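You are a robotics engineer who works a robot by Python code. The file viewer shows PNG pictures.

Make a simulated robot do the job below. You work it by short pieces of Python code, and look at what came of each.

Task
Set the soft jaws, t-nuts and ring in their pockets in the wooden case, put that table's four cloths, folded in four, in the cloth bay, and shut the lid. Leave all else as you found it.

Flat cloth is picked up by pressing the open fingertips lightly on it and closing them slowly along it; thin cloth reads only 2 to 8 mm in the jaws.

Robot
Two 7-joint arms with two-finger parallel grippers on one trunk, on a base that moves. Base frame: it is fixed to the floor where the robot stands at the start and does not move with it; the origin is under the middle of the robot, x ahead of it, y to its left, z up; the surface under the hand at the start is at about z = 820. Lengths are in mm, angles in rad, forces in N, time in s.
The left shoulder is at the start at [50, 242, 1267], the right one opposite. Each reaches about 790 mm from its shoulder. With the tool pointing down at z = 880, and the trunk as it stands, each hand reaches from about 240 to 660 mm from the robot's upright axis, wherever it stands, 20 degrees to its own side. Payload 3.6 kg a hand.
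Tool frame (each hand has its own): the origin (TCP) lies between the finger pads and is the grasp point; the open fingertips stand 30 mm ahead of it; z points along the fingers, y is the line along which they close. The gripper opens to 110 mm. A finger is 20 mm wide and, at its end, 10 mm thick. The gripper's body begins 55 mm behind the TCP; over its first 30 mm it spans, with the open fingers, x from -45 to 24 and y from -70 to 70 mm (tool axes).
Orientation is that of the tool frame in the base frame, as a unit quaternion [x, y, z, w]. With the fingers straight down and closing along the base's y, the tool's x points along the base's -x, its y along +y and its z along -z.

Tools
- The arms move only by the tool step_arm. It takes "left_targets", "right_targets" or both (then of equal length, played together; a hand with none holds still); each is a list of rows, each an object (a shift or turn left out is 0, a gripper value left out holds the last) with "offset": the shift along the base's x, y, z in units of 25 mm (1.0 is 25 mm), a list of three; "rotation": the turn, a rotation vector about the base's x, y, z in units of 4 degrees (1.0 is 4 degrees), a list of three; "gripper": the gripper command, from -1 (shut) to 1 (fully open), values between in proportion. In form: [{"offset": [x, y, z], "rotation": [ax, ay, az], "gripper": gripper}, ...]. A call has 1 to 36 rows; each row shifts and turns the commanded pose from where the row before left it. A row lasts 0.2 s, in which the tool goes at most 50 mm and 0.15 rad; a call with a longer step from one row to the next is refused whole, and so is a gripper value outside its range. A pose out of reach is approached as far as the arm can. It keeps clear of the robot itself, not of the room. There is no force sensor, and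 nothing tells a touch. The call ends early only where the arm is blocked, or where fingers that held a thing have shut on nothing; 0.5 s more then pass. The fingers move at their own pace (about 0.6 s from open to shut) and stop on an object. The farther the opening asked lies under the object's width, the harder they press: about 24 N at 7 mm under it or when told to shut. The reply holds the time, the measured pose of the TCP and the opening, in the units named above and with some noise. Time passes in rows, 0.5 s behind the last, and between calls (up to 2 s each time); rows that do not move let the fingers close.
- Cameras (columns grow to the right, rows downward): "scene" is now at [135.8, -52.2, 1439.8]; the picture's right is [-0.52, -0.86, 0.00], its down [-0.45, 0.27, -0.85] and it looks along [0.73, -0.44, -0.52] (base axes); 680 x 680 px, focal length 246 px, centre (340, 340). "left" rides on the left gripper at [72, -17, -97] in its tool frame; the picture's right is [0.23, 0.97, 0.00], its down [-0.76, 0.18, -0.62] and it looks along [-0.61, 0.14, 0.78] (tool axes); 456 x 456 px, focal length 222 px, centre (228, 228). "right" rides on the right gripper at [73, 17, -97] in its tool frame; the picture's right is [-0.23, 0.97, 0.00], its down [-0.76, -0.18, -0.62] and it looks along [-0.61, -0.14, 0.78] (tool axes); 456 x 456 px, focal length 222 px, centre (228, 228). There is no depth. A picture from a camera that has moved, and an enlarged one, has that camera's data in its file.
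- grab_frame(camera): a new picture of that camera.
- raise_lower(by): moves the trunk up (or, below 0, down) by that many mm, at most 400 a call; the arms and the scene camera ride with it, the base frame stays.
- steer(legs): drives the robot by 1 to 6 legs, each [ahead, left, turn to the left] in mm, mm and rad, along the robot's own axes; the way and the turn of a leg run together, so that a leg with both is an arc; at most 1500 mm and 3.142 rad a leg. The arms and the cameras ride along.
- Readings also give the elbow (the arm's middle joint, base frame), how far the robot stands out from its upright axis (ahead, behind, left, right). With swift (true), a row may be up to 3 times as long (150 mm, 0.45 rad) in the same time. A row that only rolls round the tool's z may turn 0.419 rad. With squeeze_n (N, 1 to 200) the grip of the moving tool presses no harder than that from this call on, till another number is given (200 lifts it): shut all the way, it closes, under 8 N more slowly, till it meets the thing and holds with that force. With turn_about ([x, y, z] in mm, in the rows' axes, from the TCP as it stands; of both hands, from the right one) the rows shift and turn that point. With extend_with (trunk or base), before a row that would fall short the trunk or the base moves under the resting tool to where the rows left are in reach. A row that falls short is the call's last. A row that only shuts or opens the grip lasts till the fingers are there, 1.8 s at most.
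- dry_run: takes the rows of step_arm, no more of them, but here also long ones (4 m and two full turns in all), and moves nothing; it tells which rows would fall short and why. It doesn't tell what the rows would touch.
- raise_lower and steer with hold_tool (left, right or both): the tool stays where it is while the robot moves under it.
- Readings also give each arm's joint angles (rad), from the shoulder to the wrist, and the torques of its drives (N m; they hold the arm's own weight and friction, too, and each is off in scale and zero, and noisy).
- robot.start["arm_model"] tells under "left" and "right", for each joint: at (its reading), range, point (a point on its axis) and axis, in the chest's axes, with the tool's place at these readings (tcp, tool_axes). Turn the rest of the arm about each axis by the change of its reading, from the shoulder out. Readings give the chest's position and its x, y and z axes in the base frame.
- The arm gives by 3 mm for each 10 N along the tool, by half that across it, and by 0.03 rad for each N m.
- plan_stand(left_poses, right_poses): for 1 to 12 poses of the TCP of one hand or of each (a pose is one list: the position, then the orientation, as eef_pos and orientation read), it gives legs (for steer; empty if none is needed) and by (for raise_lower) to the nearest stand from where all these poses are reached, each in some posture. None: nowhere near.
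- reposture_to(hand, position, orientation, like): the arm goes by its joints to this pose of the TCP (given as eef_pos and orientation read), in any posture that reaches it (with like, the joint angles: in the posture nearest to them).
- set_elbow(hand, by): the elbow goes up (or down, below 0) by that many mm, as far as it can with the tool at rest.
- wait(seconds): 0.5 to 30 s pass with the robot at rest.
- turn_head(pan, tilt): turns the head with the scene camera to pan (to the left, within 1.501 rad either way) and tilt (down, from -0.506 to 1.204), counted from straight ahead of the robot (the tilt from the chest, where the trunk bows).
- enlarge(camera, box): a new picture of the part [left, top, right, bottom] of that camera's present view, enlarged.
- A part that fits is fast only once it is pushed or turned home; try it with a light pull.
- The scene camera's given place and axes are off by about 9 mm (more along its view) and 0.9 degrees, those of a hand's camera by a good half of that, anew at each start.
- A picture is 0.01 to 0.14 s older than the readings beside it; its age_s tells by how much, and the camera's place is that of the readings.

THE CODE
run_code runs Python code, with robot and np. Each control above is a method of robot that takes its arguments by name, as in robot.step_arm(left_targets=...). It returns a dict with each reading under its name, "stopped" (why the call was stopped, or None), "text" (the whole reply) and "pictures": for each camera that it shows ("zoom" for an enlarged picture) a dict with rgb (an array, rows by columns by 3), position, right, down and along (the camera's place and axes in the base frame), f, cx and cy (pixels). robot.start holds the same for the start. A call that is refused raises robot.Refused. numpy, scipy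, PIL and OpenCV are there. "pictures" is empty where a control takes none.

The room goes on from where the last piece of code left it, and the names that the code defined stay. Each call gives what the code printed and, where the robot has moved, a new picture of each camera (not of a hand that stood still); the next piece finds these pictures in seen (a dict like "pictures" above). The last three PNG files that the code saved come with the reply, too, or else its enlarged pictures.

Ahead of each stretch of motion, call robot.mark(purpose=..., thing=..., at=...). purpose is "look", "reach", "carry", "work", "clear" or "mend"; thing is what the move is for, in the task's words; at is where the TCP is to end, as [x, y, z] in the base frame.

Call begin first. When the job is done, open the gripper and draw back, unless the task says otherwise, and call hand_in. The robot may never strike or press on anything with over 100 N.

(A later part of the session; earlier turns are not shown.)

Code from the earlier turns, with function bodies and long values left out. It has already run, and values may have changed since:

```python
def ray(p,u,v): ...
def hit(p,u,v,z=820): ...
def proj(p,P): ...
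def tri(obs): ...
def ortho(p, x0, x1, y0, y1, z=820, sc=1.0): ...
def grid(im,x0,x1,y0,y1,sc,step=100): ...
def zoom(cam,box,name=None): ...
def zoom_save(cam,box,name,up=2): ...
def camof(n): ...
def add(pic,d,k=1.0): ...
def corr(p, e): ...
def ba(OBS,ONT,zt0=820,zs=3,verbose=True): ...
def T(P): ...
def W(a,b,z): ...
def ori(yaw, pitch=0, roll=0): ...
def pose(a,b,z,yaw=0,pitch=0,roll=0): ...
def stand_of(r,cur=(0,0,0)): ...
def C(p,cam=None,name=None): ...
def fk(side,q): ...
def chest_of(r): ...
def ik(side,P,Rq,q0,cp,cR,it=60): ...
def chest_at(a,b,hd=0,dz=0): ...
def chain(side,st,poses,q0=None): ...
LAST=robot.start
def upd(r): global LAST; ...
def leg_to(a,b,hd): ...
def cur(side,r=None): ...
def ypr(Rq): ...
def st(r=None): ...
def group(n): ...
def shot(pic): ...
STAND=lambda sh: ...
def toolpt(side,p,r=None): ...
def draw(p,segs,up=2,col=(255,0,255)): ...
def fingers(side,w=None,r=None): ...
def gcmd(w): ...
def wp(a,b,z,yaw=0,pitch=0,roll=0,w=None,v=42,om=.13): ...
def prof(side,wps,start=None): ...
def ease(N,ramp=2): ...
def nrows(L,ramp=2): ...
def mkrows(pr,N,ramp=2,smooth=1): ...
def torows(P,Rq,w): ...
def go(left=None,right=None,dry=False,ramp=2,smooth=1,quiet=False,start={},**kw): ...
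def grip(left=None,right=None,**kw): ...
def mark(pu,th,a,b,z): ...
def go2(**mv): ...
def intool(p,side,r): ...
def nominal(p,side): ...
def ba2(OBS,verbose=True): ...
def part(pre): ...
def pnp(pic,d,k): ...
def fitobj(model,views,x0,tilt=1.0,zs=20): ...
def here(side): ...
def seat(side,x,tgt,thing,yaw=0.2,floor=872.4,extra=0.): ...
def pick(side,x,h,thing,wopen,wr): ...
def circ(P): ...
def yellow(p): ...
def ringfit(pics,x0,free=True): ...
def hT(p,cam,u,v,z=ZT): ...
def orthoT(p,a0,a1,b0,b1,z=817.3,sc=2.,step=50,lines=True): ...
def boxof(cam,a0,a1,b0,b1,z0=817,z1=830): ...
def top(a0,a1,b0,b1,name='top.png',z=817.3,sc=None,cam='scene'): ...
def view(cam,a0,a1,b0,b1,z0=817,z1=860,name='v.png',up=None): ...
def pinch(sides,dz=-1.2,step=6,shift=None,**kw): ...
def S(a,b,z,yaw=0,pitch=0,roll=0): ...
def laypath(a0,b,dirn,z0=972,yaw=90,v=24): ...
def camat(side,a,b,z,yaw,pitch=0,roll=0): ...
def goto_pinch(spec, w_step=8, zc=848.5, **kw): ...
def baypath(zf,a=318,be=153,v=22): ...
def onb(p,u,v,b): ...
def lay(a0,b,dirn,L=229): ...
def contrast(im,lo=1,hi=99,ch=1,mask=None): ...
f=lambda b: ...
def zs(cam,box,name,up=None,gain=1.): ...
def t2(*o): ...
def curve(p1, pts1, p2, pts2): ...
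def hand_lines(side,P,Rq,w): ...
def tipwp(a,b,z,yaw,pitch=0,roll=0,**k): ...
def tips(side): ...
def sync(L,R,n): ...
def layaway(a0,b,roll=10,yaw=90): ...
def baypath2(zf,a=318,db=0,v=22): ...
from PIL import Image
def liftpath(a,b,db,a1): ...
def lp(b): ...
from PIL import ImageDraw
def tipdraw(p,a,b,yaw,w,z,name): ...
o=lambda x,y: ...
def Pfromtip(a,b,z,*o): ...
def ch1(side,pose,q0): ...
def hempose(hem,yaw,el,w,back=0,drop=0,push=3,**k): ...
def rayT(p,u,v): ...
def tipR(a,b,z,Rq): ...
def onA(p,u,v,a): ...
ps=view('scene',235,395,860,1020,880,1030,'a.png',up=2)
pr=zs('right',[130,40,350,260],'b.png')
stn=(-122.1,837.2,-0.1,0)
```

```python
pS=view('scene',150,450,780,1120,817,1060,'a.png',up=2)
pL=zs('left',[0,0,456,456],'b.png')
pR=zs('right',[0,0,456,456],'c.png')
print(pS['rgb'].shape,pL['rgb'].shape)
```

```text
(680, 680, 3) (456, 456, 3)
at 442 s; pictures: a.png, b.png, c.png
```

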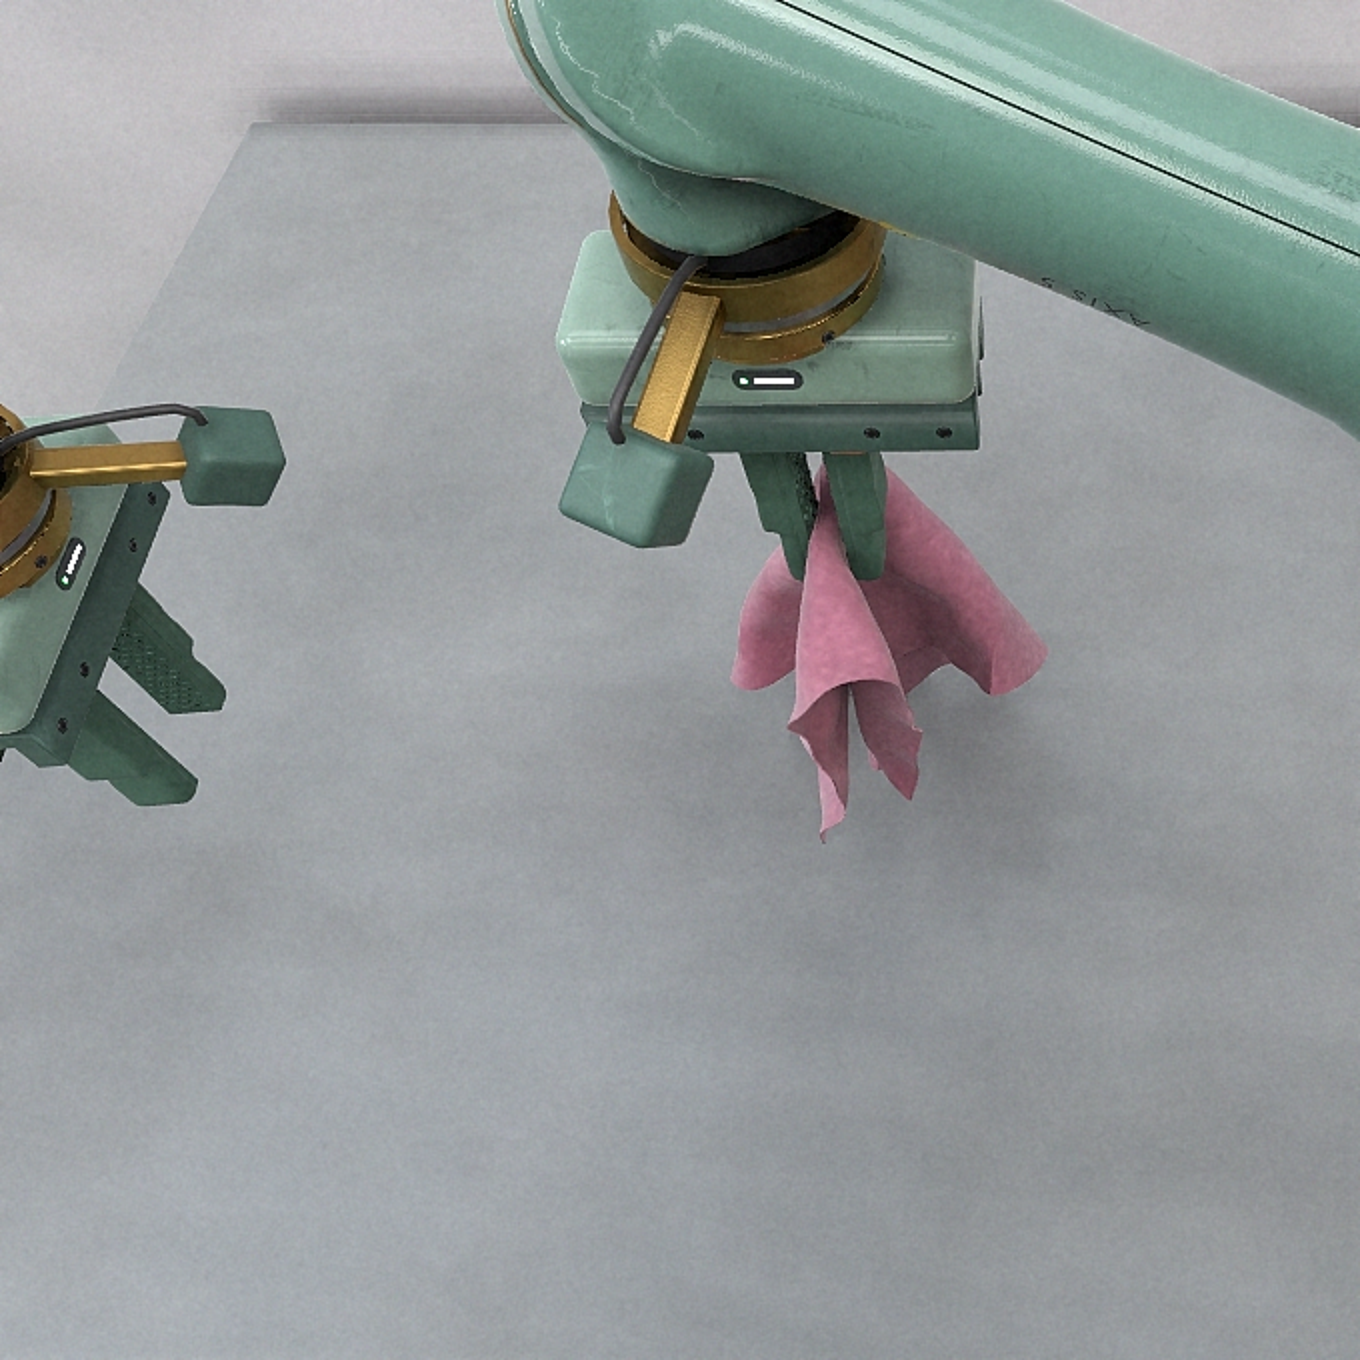

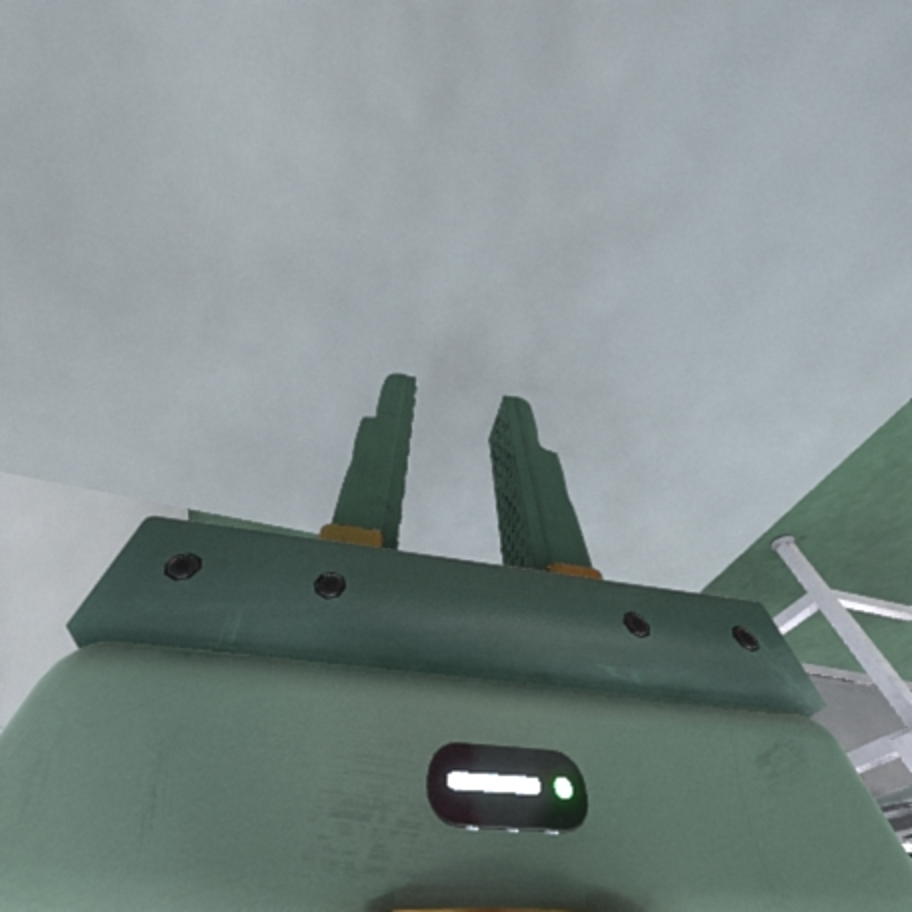

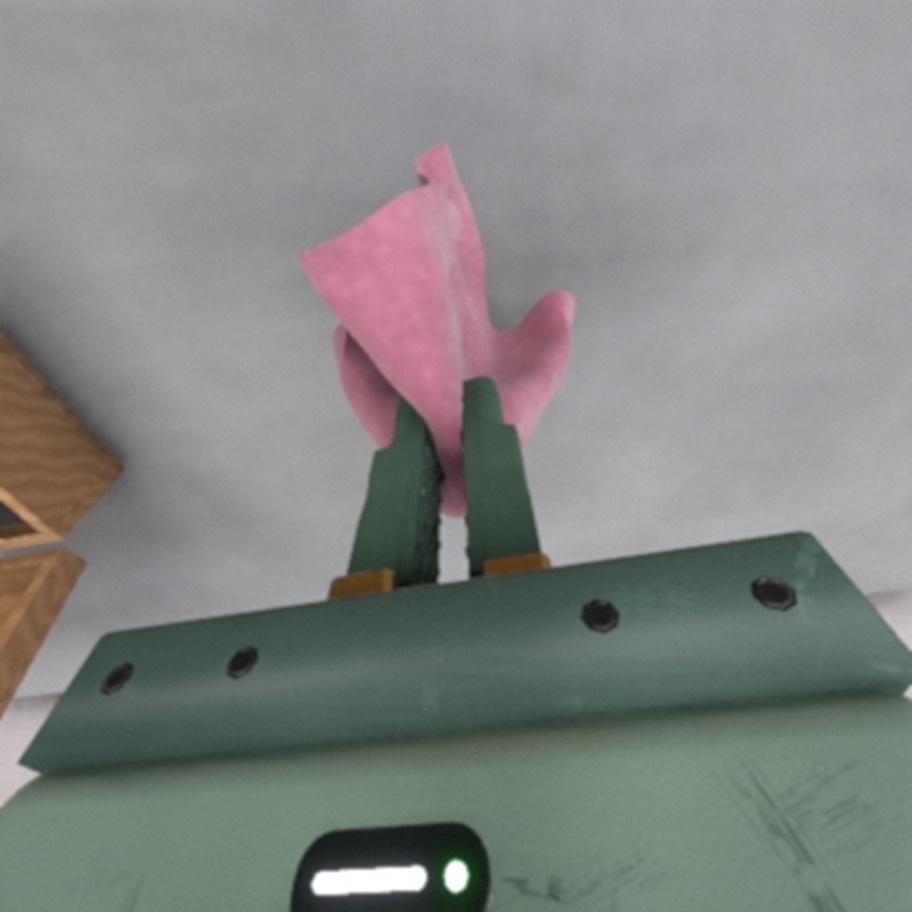

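```python
stn=(-122.1,837.2,-0.1,0)
qL=LAST['left_joint angles'];qR=LAST['right_joint angles']
print([ (np.round(j['range'],2)).tolist() for j in robot.start['arm_model']['right']['joints']] if 'joints' in robot.start['arm_model']['right'] else robot.start['arm_model']['right'].keys())
for ps_ in [(370,840,1130,-28,-20,0),(370,800,1130,-35,-20,0),(360,820,1120,-45,-20,0),(360,820,1120,-45,-35,0),(380,860,1120,-28,0,0)]:
    chain('right',stn,[ps_],qR)
for ps_ in [(300,900,1030,145,-100,0),(290,880,1030,130,-105,0),(290,880,1030,130,-120,0)]:
    chain('left',stn,[(270,1080,1010,110,-50,0),ps_,(300,1000,1200,95,-45,0),(300,1000,1240,90,-20,0)],qL)
```

```text
dict_keys(['at', 'range', 'point', 'axis', 'slides', 'tcp', 'tool_axes'])
right (370, 840, 1130, -28, -20, 0) [1.51, 0.06, -1.14, 1.08, 2.53, -2.43, 2.47] 0.0 0.0 elbow [ 239.22  602.06 1235.04]
right (370, 800, 1130, -35, -20, 0) [1.49, 0.21, -1.14, 1.22, 2.54, -2.38, 2.55] 0.0 0.0 elbow [ 236.17  556.55 1228.99]
right (360, 820, 1120, -45, -20, 0) [1.44, 0.2, -1.12, 1.31, 2.42, -2.28, 2.71] 0.0 0.0 elbow [ 233.98  557.04 1213.92]
right (360, 820, 1120, -45, -35, 0) [1.38, 0.21, -1.04, 1.19, 2.57, -2.26, 2.61] 0.0 0.0 elbow [ 230.58  555.36 1198.12]
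right (380, 860, 1120, -28, 0, 0) [1.5, 0.0, -1.17, 1.22, 2.19, -2.41, 2.54] 0.2 0.001 elbow [ 237.71  620.68 1230.09]
left (270, 1080, 1010, 110, -50, 0) [0.97, 1.39, -1.29, 2.1, -1.37, 0.69, -1.11] 0.0 0.0 elbow [  -1.38 1380.61 1220.58]
left (300, 900, 1030, 145, -100, 0) [-0.07, 0.33, -0.5, 2.08, -2.76, 0.03, -0.18] 0.0 0.0 elbow [ -93.37 1166.29  967.31]
left (300, 1000, 1200, 95, -45, 0) [1.36, 1.03, -0.98, 2.02, -1.6, 1.49, -0.96] 0.0 0.0 elbow [ 106.6  1334.09 1231.09]
left (300, 1000, 1240, 90, -20, 0) [1.78, 0.83, -1.24, 1.88, -1.85, 2.0, -1.09] 0.0 0.0 elbow [ 156.72 1290.03 1306.29]
left (270, 1080, 1010, 110, -50, 0) [0.97, 1.39, -1.29, 2.1, -1.37, 0.69, -1.11] 0.0 0.0 elbow [  -1.38 1380.61 1220.58]
left (290, 880, 1030, 130, -105, 0) [-0.02, 0.34, -0.48, 1.97, -1.02, 0.37, -2.0] 0.0 0.0 elbow [ -76.07 1169.12  967.38]
left (300, 1000, 1200, 95, -45, 0) [2.53, 0.93, -2.45, 2.02, -0.69, 0.87, -1.31] 0.0 0.0 elbow [  76.33 1316.7  1407.94]
left (300, 1000, 1240, 90, -20, 0) [2.7, 0.61, -2.48, 1.88, -0.87, 1.22, -1.27] 0.1 0.001 elbow [  81.83 1243.03 1485.84]
left (270, 1080, 1010, 110, -50, 0) [0.97, 1.39, -1.29, 2.1, -1.37, 0.69, -1.11] 0.0 0.0 elbow [  -1.38 1380.61 1220.58]
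left (290, 880, 1030, 130, -120, 0) [-0.01, 0.22, -0.45, 1.77, -0.64, 0.73, -2.62] 0.0 0.0 elbow [ -74.51 1133.68  958.91]
left (300, 1000, 1200, 95, -45, 0) [2.35, 1.02, -2.2, 2.02, -0.93, 0.96, -1.16] 0.0 0.0 elbow [  80.88 1332.46 1370.54]
left (300, 1000, 1240, 90, -20, 0) [2.56, 0.73, -2.26, 1.88, -1.1, 1.35, -1.15] 0.1 0.001 elbow [  97.   1268.88 1450.92]
at 442 s; pictures: none, as the robot has not moved
```

```python
print(np.round(robot.start['arm_model']['right']['range'],2).tolist(),np.round(robot.start['arm_model']['left']['range'],2).tolist())
Rw=[wp(325,915,1085,-8,-6,v=30,om=.09),wp(360,820,1150,-45,-28,v=30,om=.09)]
Lw=[wp(270,1110,1010,105,-55,w=29,om=.14),wp(226,978,1030,132,-115,w=30,om=.14)]
chain('right',stn,[(325,915,1085,-8,-6,0),(360,820,1150,-45,-28,0)],qR)
chain('left',stn,[(270,1110,1010,105,-55,0),(226,978,1030,132,-115,0),(290,910,1060,132,-115,0)],qL)
r=go(left=Lw,right=Rw,dry=True)
```

```text
[[-1.15, 2.97], [-0.4, 2.57], [-2.57, 2.57], [0.03, 2.51], [-2.86, 2.86], [-2.86, 2.86], [-3.0, 3.0]] [[-1.15, 2.97], [-0.4, 2.57], [-2.57, 2.57], [0.03, 2.51], [-2.86, 2.86], [-2.86, 2.86], [-3.0, 3.0]]
right (325, 915, 1085, -8, -6, 0) [1.4, -0.12, -1.17, 1.23, 2.2, -2.42, 2.33] 0.0 0.0 elbow [ 227.15  658.13 1200.08]
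right (360, 820, 1150, -45, -28, 0) [1.49, 0.21, -1.11, 1.23, 2.58, -2.27, 2.68] 0.2 0.0 elbow [ 235.96  554.38 1229.55]
left (270, 1110, 1010, 105, -55, 0) [0.94, 1.42, -1.29, 1.97, -1.02, 0.81, -1.59] 0.0 0.0 elbow [  -9.94 1383.13 1225.13]
left (226, 978, 1030, 132, -115, 0) [-0.21, 0.68, -0.47, 2.03, -0.06, 0.72, -3.0] 0.0 0.0 elbow [-119.96 1265.77 1020.66]
left (290, 910, 1060, 132, -115, 0) [0.09, 0.54, -0.64, 1.97, 0.08, 0.46, -3.0] 0.2 0.0 elbow [ -47.   1223.7   990.64]
17 rows: every row is in reach
at 442 s; pictures: scene
```

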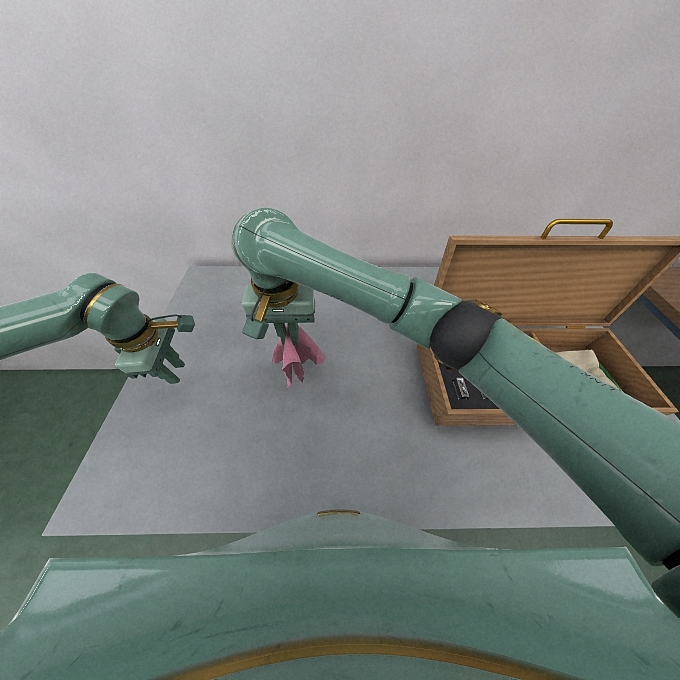

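```python
import io,contextlib
for y in (110,120,135):
    for p_ in(-90,-105,-115):
        buf=io.StringIO()
        with contextlib.redirect_stdout(buf):
            chain('left',stn,[(280,1120,1010,100,-50,0),(250,1010,1040,y,p_,0),(295,915,1060,y,p_,0)],qL)
        print('\n'.join(buf.getvalue().split('\n')[1:3]))
```

```text
left (250, 1010, 1040, 110, -90, 0) [0.43, 1.24, -0.99, 2.06, -0.08, 0.61, -2.48] 0.0 0.0 elbow [ -13.28 1365.41 1154.87]
left (295, 915, 1060, 110, -90, 0) [0.73, 0.97, -1.18, 2.03, -0.14, 0.29, -2.2] 0.2 0.0 elbow [  58.29 1319.98 1115.12]
left (250, 1010, 1040, 110, -105, 0) [0.35, 1.12, -0.97, 1.92, 0.01, 0.92, -2.79] 0.0 0.0 elbow [ -12.62 1348.31 1118.75]
left (295, 915, 1060, 110, -105, 0) [0.56, 0.86, -1.06, 1.9, 0.05, 0.6, -2.65] 0.2 0.0 elbow [  44.1  1297.83 1075.39]
left (250, 1010, 1040, 110, -115, 0) [0.32, 1.01, -0.95, 1.82, -0.02, 1.12, -2.91] 0.0 0.0 elbow [ -11.68 1331.06 1091.38]
left (295, 915, 1060, 110, -115, 0) [0.52, 0.78, -1.05, 1.79, 0.07, 0.83, -2.83] 0.2 0.0 elbow [  43.06 1278.94 1055.21]
left (250, 1010, 1040, 120, -90, 0) [0.18, 1.22, -0.77, 2.16, 0.2, 0.41, -2.7] 0.0 0.0 elbow [ -38.04 1364.3  1142.63]
left (295, 915, 1060, 120, -90, 0) [0.53, 0.93, -1.0, 2.13, 0.22, 0.04, -2.53] 0.0 0.0 elbow [  32.21 1313.76 1087.85]
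left (250, 1010, 1040, 120, -105, 0) [0.15, 1.09, -0.8, 2.01, 0.2, 0.75, -2.96] 0.0 0.0 elbow [ -39.46 1345.9  1106.69]
left (295, 915, 1060, 120, -105, 0) [0.41, 0.82, -0.94, 1.99, 0.31, 0.42, -2.92] 0.2 0.0 elbow [  17.79 1291.69 1055.49]
left (250, 1010, 1040, 120, -115, 0) [0.11, 0.97, -0.76, 1.91, 0.08, 0.96, -3.0] 0.1 0.0 elbow [ -44.29 1324.34 1074.62]
left (295, 915, 1060, 120, -115, 0) [0.36, 0.73, -0.91, 1.88, 0.2, 0.66, -2.99] 0.2 0.0 elbow [  13.58 1270.62 1034.66]
left (250, 1010, 1040, 135, -90, 0) [-0.24, 0.96, -0.35, 2.29, 0.3, 0.08, -2.81] 0.0 0.0 elbow [-103.88 1328.59 1080.99]
left (295, 915, 1060, 135, -90, 0) [0.12, 0.65, -0.61, 2.25, 0.35, -0.31, -2.78] 0.0 0.0 elbow [ -36.72 1255.29 1010.81]
left (250, 1010, 1040, 135, -105, 0) [-0.22, 0.85, -0.41, 2.13, 0.2, 0.47, -3.0] 0.0 0.0 elbow [-108.87 1305.15 1053.96]
left (295, 915, 1060, 135, -105, 0) [0.06, 0.58, -0.6, 2.1, 0.25, 0.14, -3.0] 0.0 0.0 elbow [ -52.4  1235.1   996.48]
left (250, 1010, 1040, 135, -115, 0) [-0.2, 0.73, -0.41, 2.01, 0.02, 0.72, -3.0] 0.0 0.0 elbow [-111.85 1278.   1028.9 ]
left (295, 915, 1060, 135, -115, 0) [0.05, 0.5, -0.59, 1.97, 0.05, 0.43, -3.0] 0.3 0.0 elbow [ -55.89 1213.57  984.94]
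at 442 s; pictures: none, as the robot has not moved
```

```python
Rw=[wp(325,912,1085,-8,-6,v=30,om=.09),wp(360,805,1150,-53,-30,v=30,om=.09)]
Lw=[wp(280,1120,1010,101,-50,w=29,om=.13),wp(272,990,1035,116,-105,w=30,om=.13)]
chain('right',stn,[(325,912,1085,-8,-6,0),(360,805,1150,-53,-30,0)],qR)
mark('mend','pink cloth',272,990,1035)
r=go2(left=Lw,right=Rw)
pS=view('scene',200,480,700,1020,900,1200,'a.png',up=2)
pL=zs('left',[78,0,378,300],'b.png')
pR=zs('right',[78,0,378,300],'c.png')
```

```text
right (325, 912, 1085, -8, -6, 0) [1.4, -0.11, -1.17, 1.24, 2.21, -2.42, 2.33] 0.0 0.0 elbow [ 227.72  654.97 1199.75]
right (360, 805, 1150, -53, -30, 0) [1.46, 0.29, -1.07, 1.32, 2.54, -2.19, 2.76] 0.2 0.001 elbow [ 230.24  529.21 1220.24]
17 rows
t 446.1 stopped None | base [-122.1   837.17] -0.1 chest z 1266.5
  left [ 272.49  990.37 1034.6 ] ypr [-64.51 -74.72 179.13] w 29.0 q [0.21, 0.96, -0.75, 1.93, -0.05, 0.72, -2.68] elb [ -24.79 1325.4  1073.8 ] tq [8.5, 6.1, 6.2, 6.8, 0.6, 0.6, -0.3]
  right [ 360.19  805.09 1149.9 ] ypr [-53.03 -29.99  -0.18] w 9.5 q [1.47, 0.31, -1.09, 1.33, 2.55, -2.18, 2.75] elb [ 231.81  527.68 1221.  ] tq [16.7, -1.2, 7.1, 1.3, 0.4, 0.4, -0.0]
at 449 s; pictures: scene, right, left, a.png, b.png, c.png
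```

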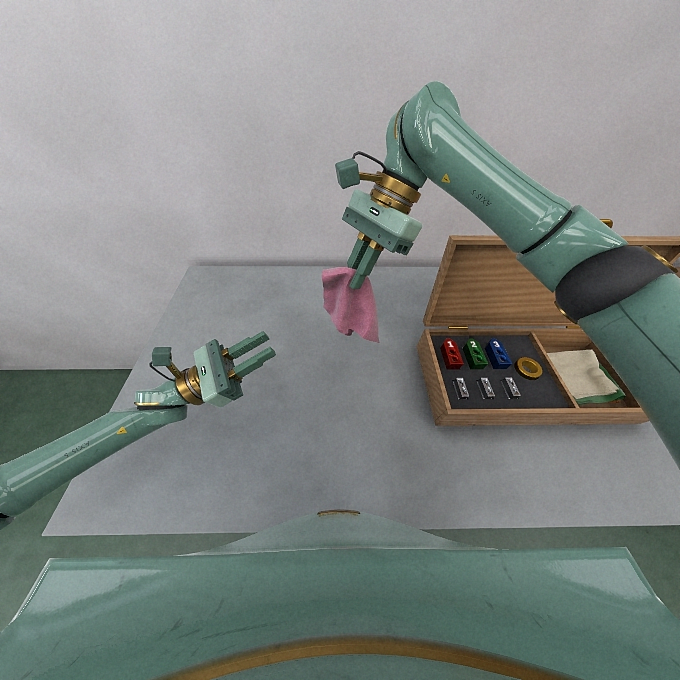

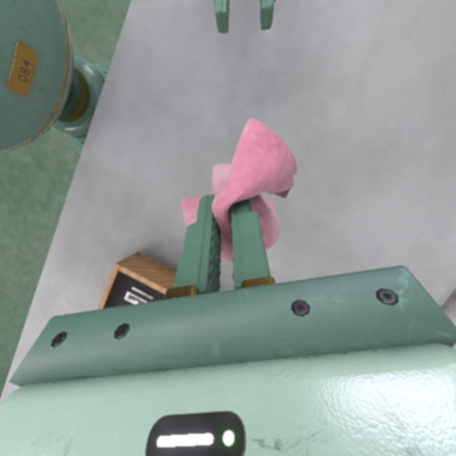

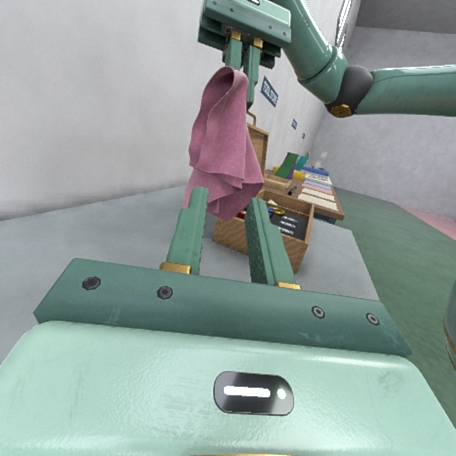

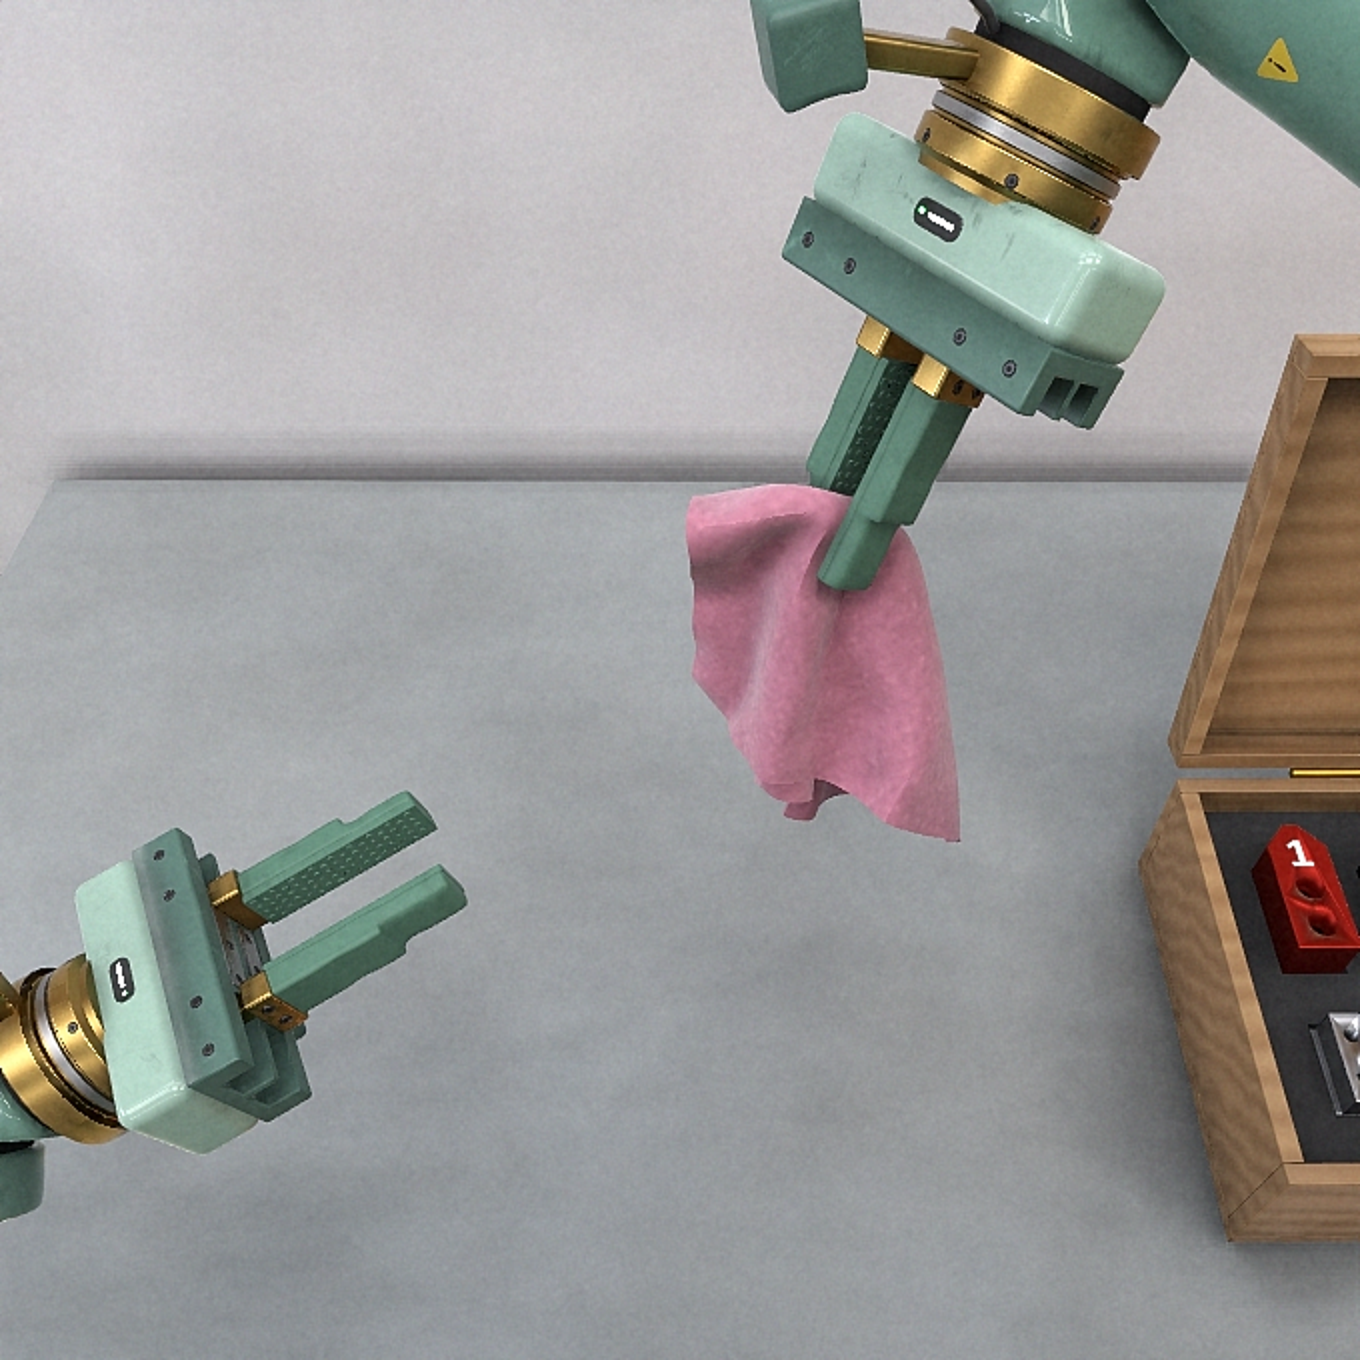

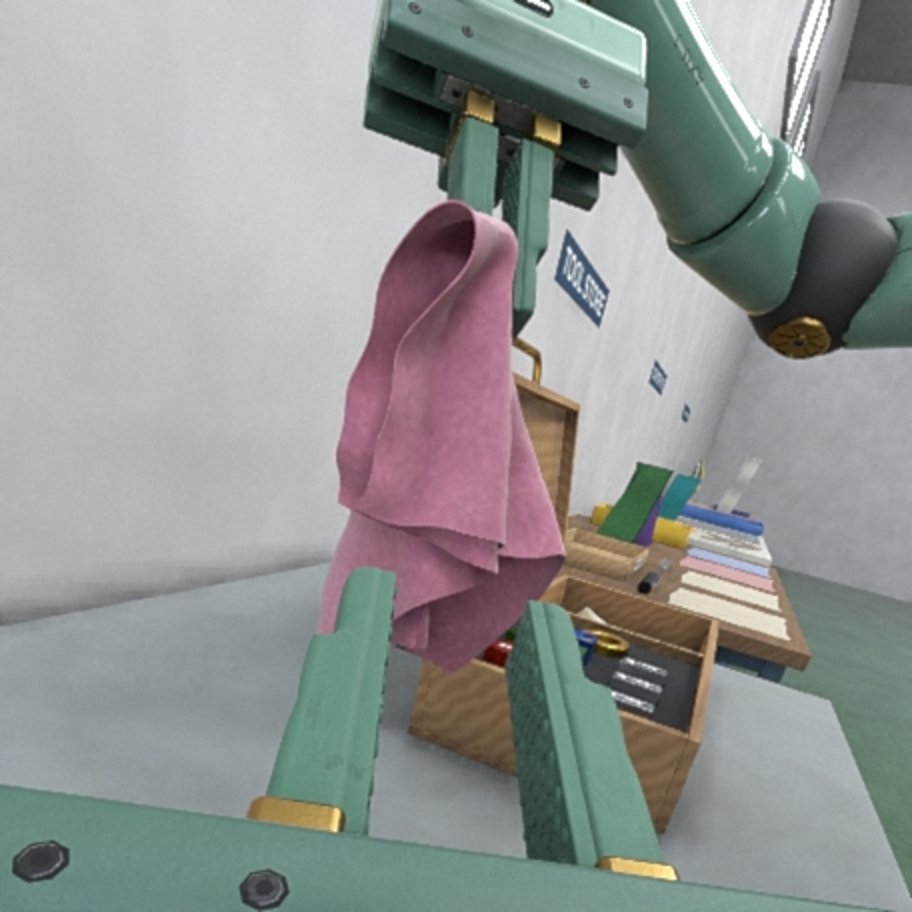

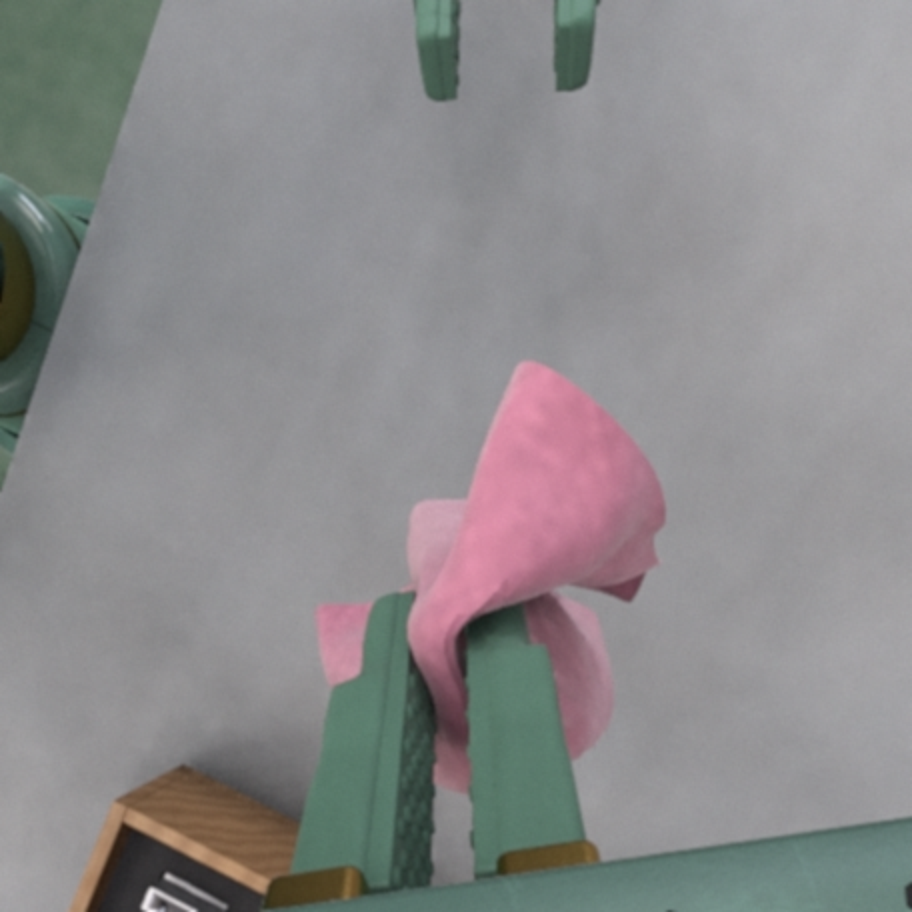

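```python
pS=zs('scene',[300,245,413,358],'a.png',gain=1.15)
pL=zs('left',[150,55,320,225],'b.png',gain=1.3)
pR=zs('right',[170,110,320,260],'c.png',gain=1.1)
```

```text
at 449 s; pictures: a.png, b.png, c.png
```

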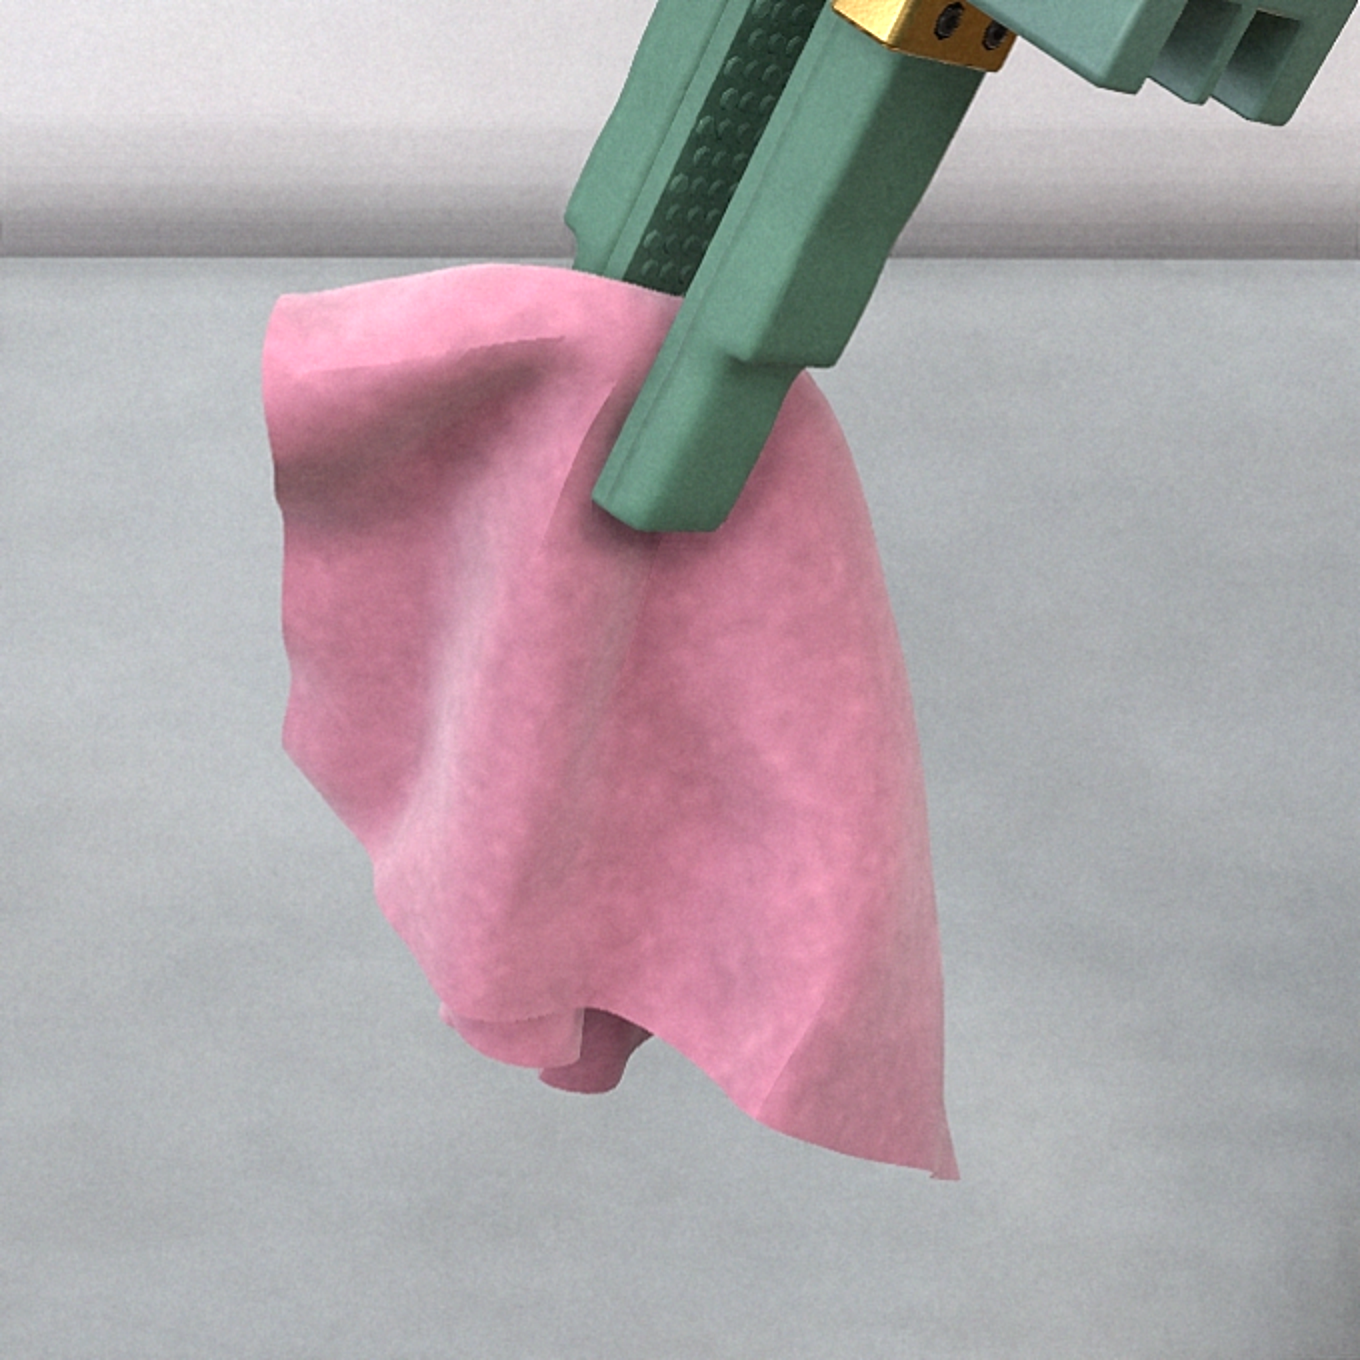

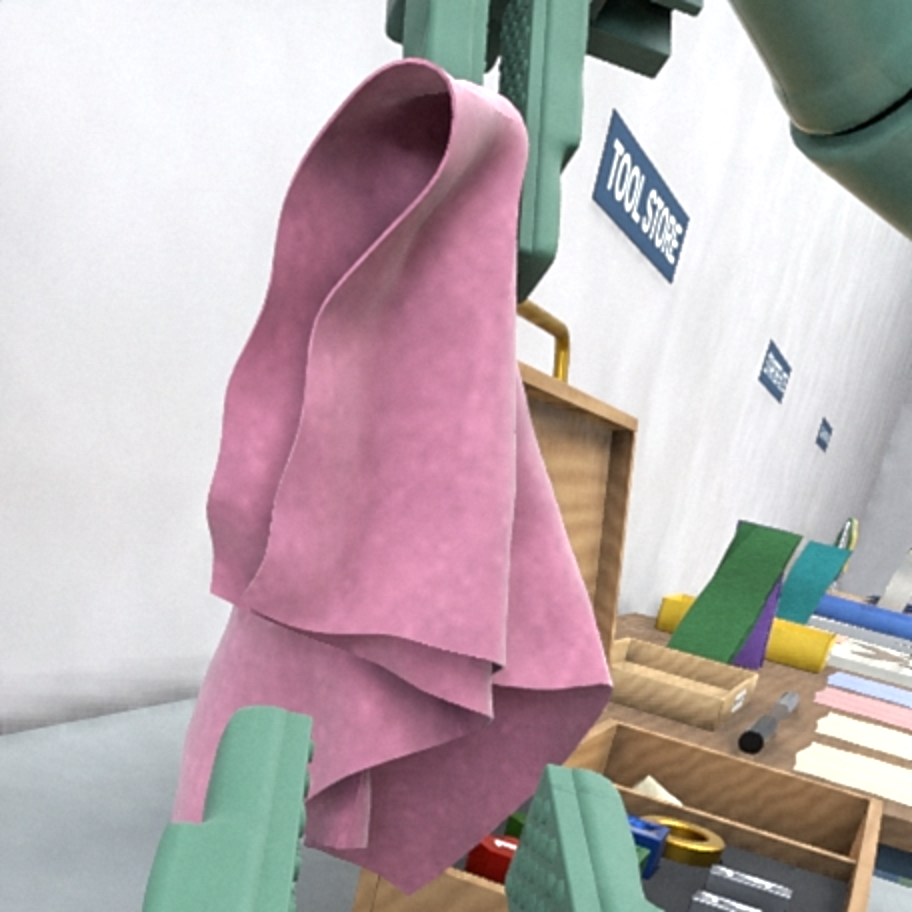

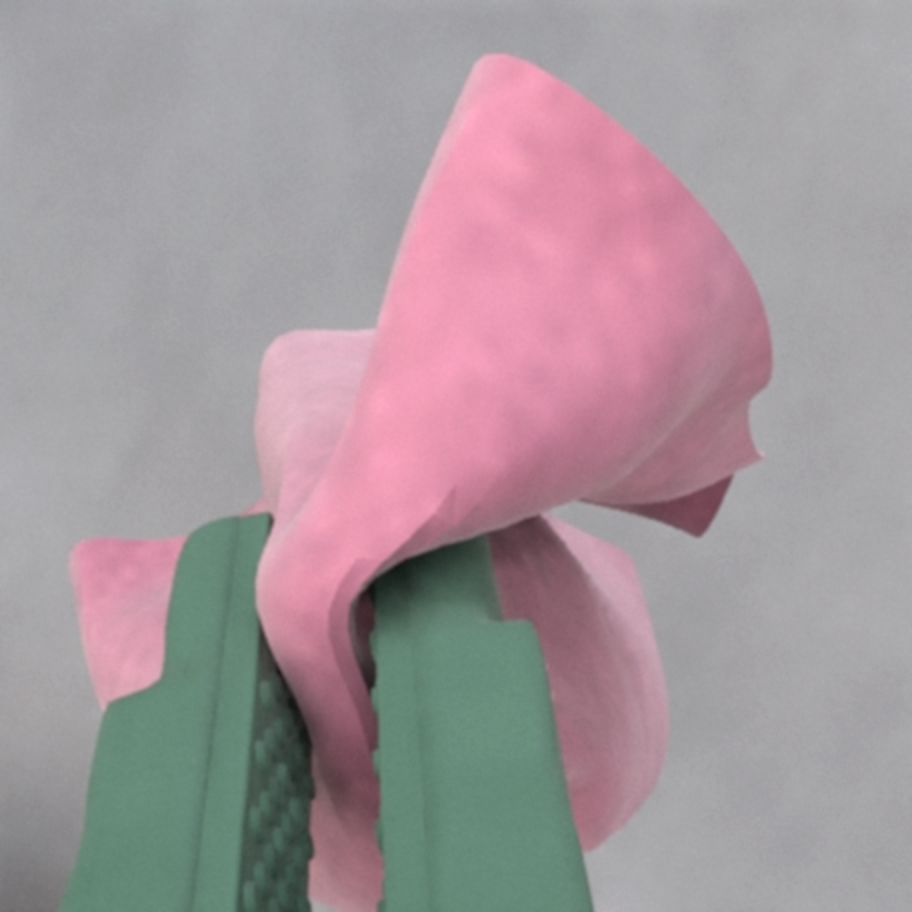

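```python
print('front corner S/L',t2((pS,283,745),(pL,245,608)))
print('back corner S/L',t2((pS,283,745),(pL,211,594)))
for nm,l in (('front',(245,608)),('back',(211,594)),('back kink',(207,512))):
    for rr in ((763,458),(700,535),(733,476)):
        print(nm,rr,t2((pL,*l),(pR,*rr)))
print('S/R',t2((pS,283,745),(pR,763,458)),t2((pS,283,745),(pR,700,535)))
print('apex',t2((pS,280,295),(pL,415,59),(pR,495,55)))
print('front lobe',t2((pS,480,1020),(pL,500,668),(pR,275,335)))
print('far lobe',t2((pS,955,1178),(pL,610,687),(pR,75,545)))
print('hem pts',t2((pS,375,862),(pL,385,633)),t2((pS,283,520),(pL,320,318)))
for sd in('left','right'):print(sd,tips(sd))
```

```text
front corner S/L (array([ 367.12,  868.69, 1045.41]), array([3.2, 3.2]))
back corner S/L (array([ 372.61,  869.77, 1044.32]), array([0.1, 0.1]))
front (763, 458) (array([ 386.92,  851.39, 1041.43]), array([11.6, 11.6]))
front (700, 535) (array([ 388.58,  838.51, 1038.32]), array([6.8, 6.8]))
front (733, 476) (array([ 386.26,  847.97, 1040.39]), array([9.4, 9.4]))
back (763, 458) (array([ 390.79,  853.11, 1042.17]), array([7.4, 7.4]))
back (700, 535) (array([ 392.49,  840.46, 1039.32]), array([2.4, 2.4]))
back (733, 476) (array([ 390.1 ,  849.77, 1041.24]), array([5., 5.]))
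back kink (763, 458) (array([ 391.32,  852.75, 1059.71]), array([3.9, 3.9]))
back kink (700, 535) (array([ 392.82,  841.17, 1057.89]), array([0.8, 0.8]))
back kink (733, 476) (array([ 390.65,  849.7 , 1059.07]), array([1.7, 1.7]))
S/R (array([ 402.27,  866.06, 1011.91]), array([5.9, 5.9])) (array([ 397.13,  857.05, 1018.15]), array([14.4, 14.4]))
apex (array([ 349.28,  864.07, 1152.06]), array([3.2, 3. , 3. ]))
front lobe (array([ 315.07,  838.31, 1041.18]), array([1.5, 1.7, 2.5]))
far lobe (array([ 295.54,  776.87, 1031.77]), array([15.8,  4.7, 15.1]))
hem pts (array([ 339.87,  853.09, 1046.24]), array([3.4, 3.4])) (array([ 360.56,  866.36, 1103.97]), array([1.3, 1.3]))
left [ 285.36  964.45 1042.51]
right [ 351.09  817.02 1123.92]
at 449 s; pictures: none, as the robot has not moved
```

```python
def ray(p,u,v):
    d=np.array(p['along'])+np.array(p['right'])*(u/2-p['cx'])/p['f']+np.array(p['down'])*(v/2-p['cy'])/p['f'];return np.array(p['position']),d/np.linalg.norm(d)
def epi(dst,srcs,name,gain=1.2,pts=()):
    im=Image.fromarray(np.clip(np.array(Image.fromarray(dst['rgb']).resize((dst['rgb'].shape[1]*2,dst['rgb'].shape[0]*2),Image.BICUBIC))*gain,0,255).astype(np.uint8));d=ImageDraw.Draw(im)
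    cols=[(255,255,0),(0,255,255),(0,255,0),(0,0,255),(255,0,0),(255,128,0)]
    for (p,u,v,r0,r1),c in zip(srcs,cols):
        o,dd=ray(p,u,v);X=[o+dd*s for s in np.arange(r0,r1+1,10)];uv=[tuple(2*proj(dst,x)) for x in X]
        d.line(uv,fill=c,width=1)
        for x,q in list(zip(X,uv))[::2]: d.ellipse([q[0]-2,q[1]-2,q[0]+2,q[1]+2],fill=c);d.text((q[0]+3,q[1]),'%d,%d,%d'%tuple(np.round(T(x))),fill=c)
    for x in pts:
        q=2*proj(dst,W(*x));d.ellipse([q[0]-4,q[1]-4,q[0]+4,q[1]+4],outline=(255,255,255))
    im.save(name)
print(T(pL['position']),T(pR['position']),T(pS['position']))
src=[(pL,245,608,200,300),(pL,211,594,200,300),(pL,207,512,200,300),(pL,415,59,190,280)]
epi(pR,src,'a.png',1.1);epi(pS,src,'b.png',1.1)
```

```text
[ 234.99 1106.66 1086.51] [ 363.45  830.88 1270.17] [  21.72  844.52 1412.63]
at 449 s; pictures: a.png, b.png
```

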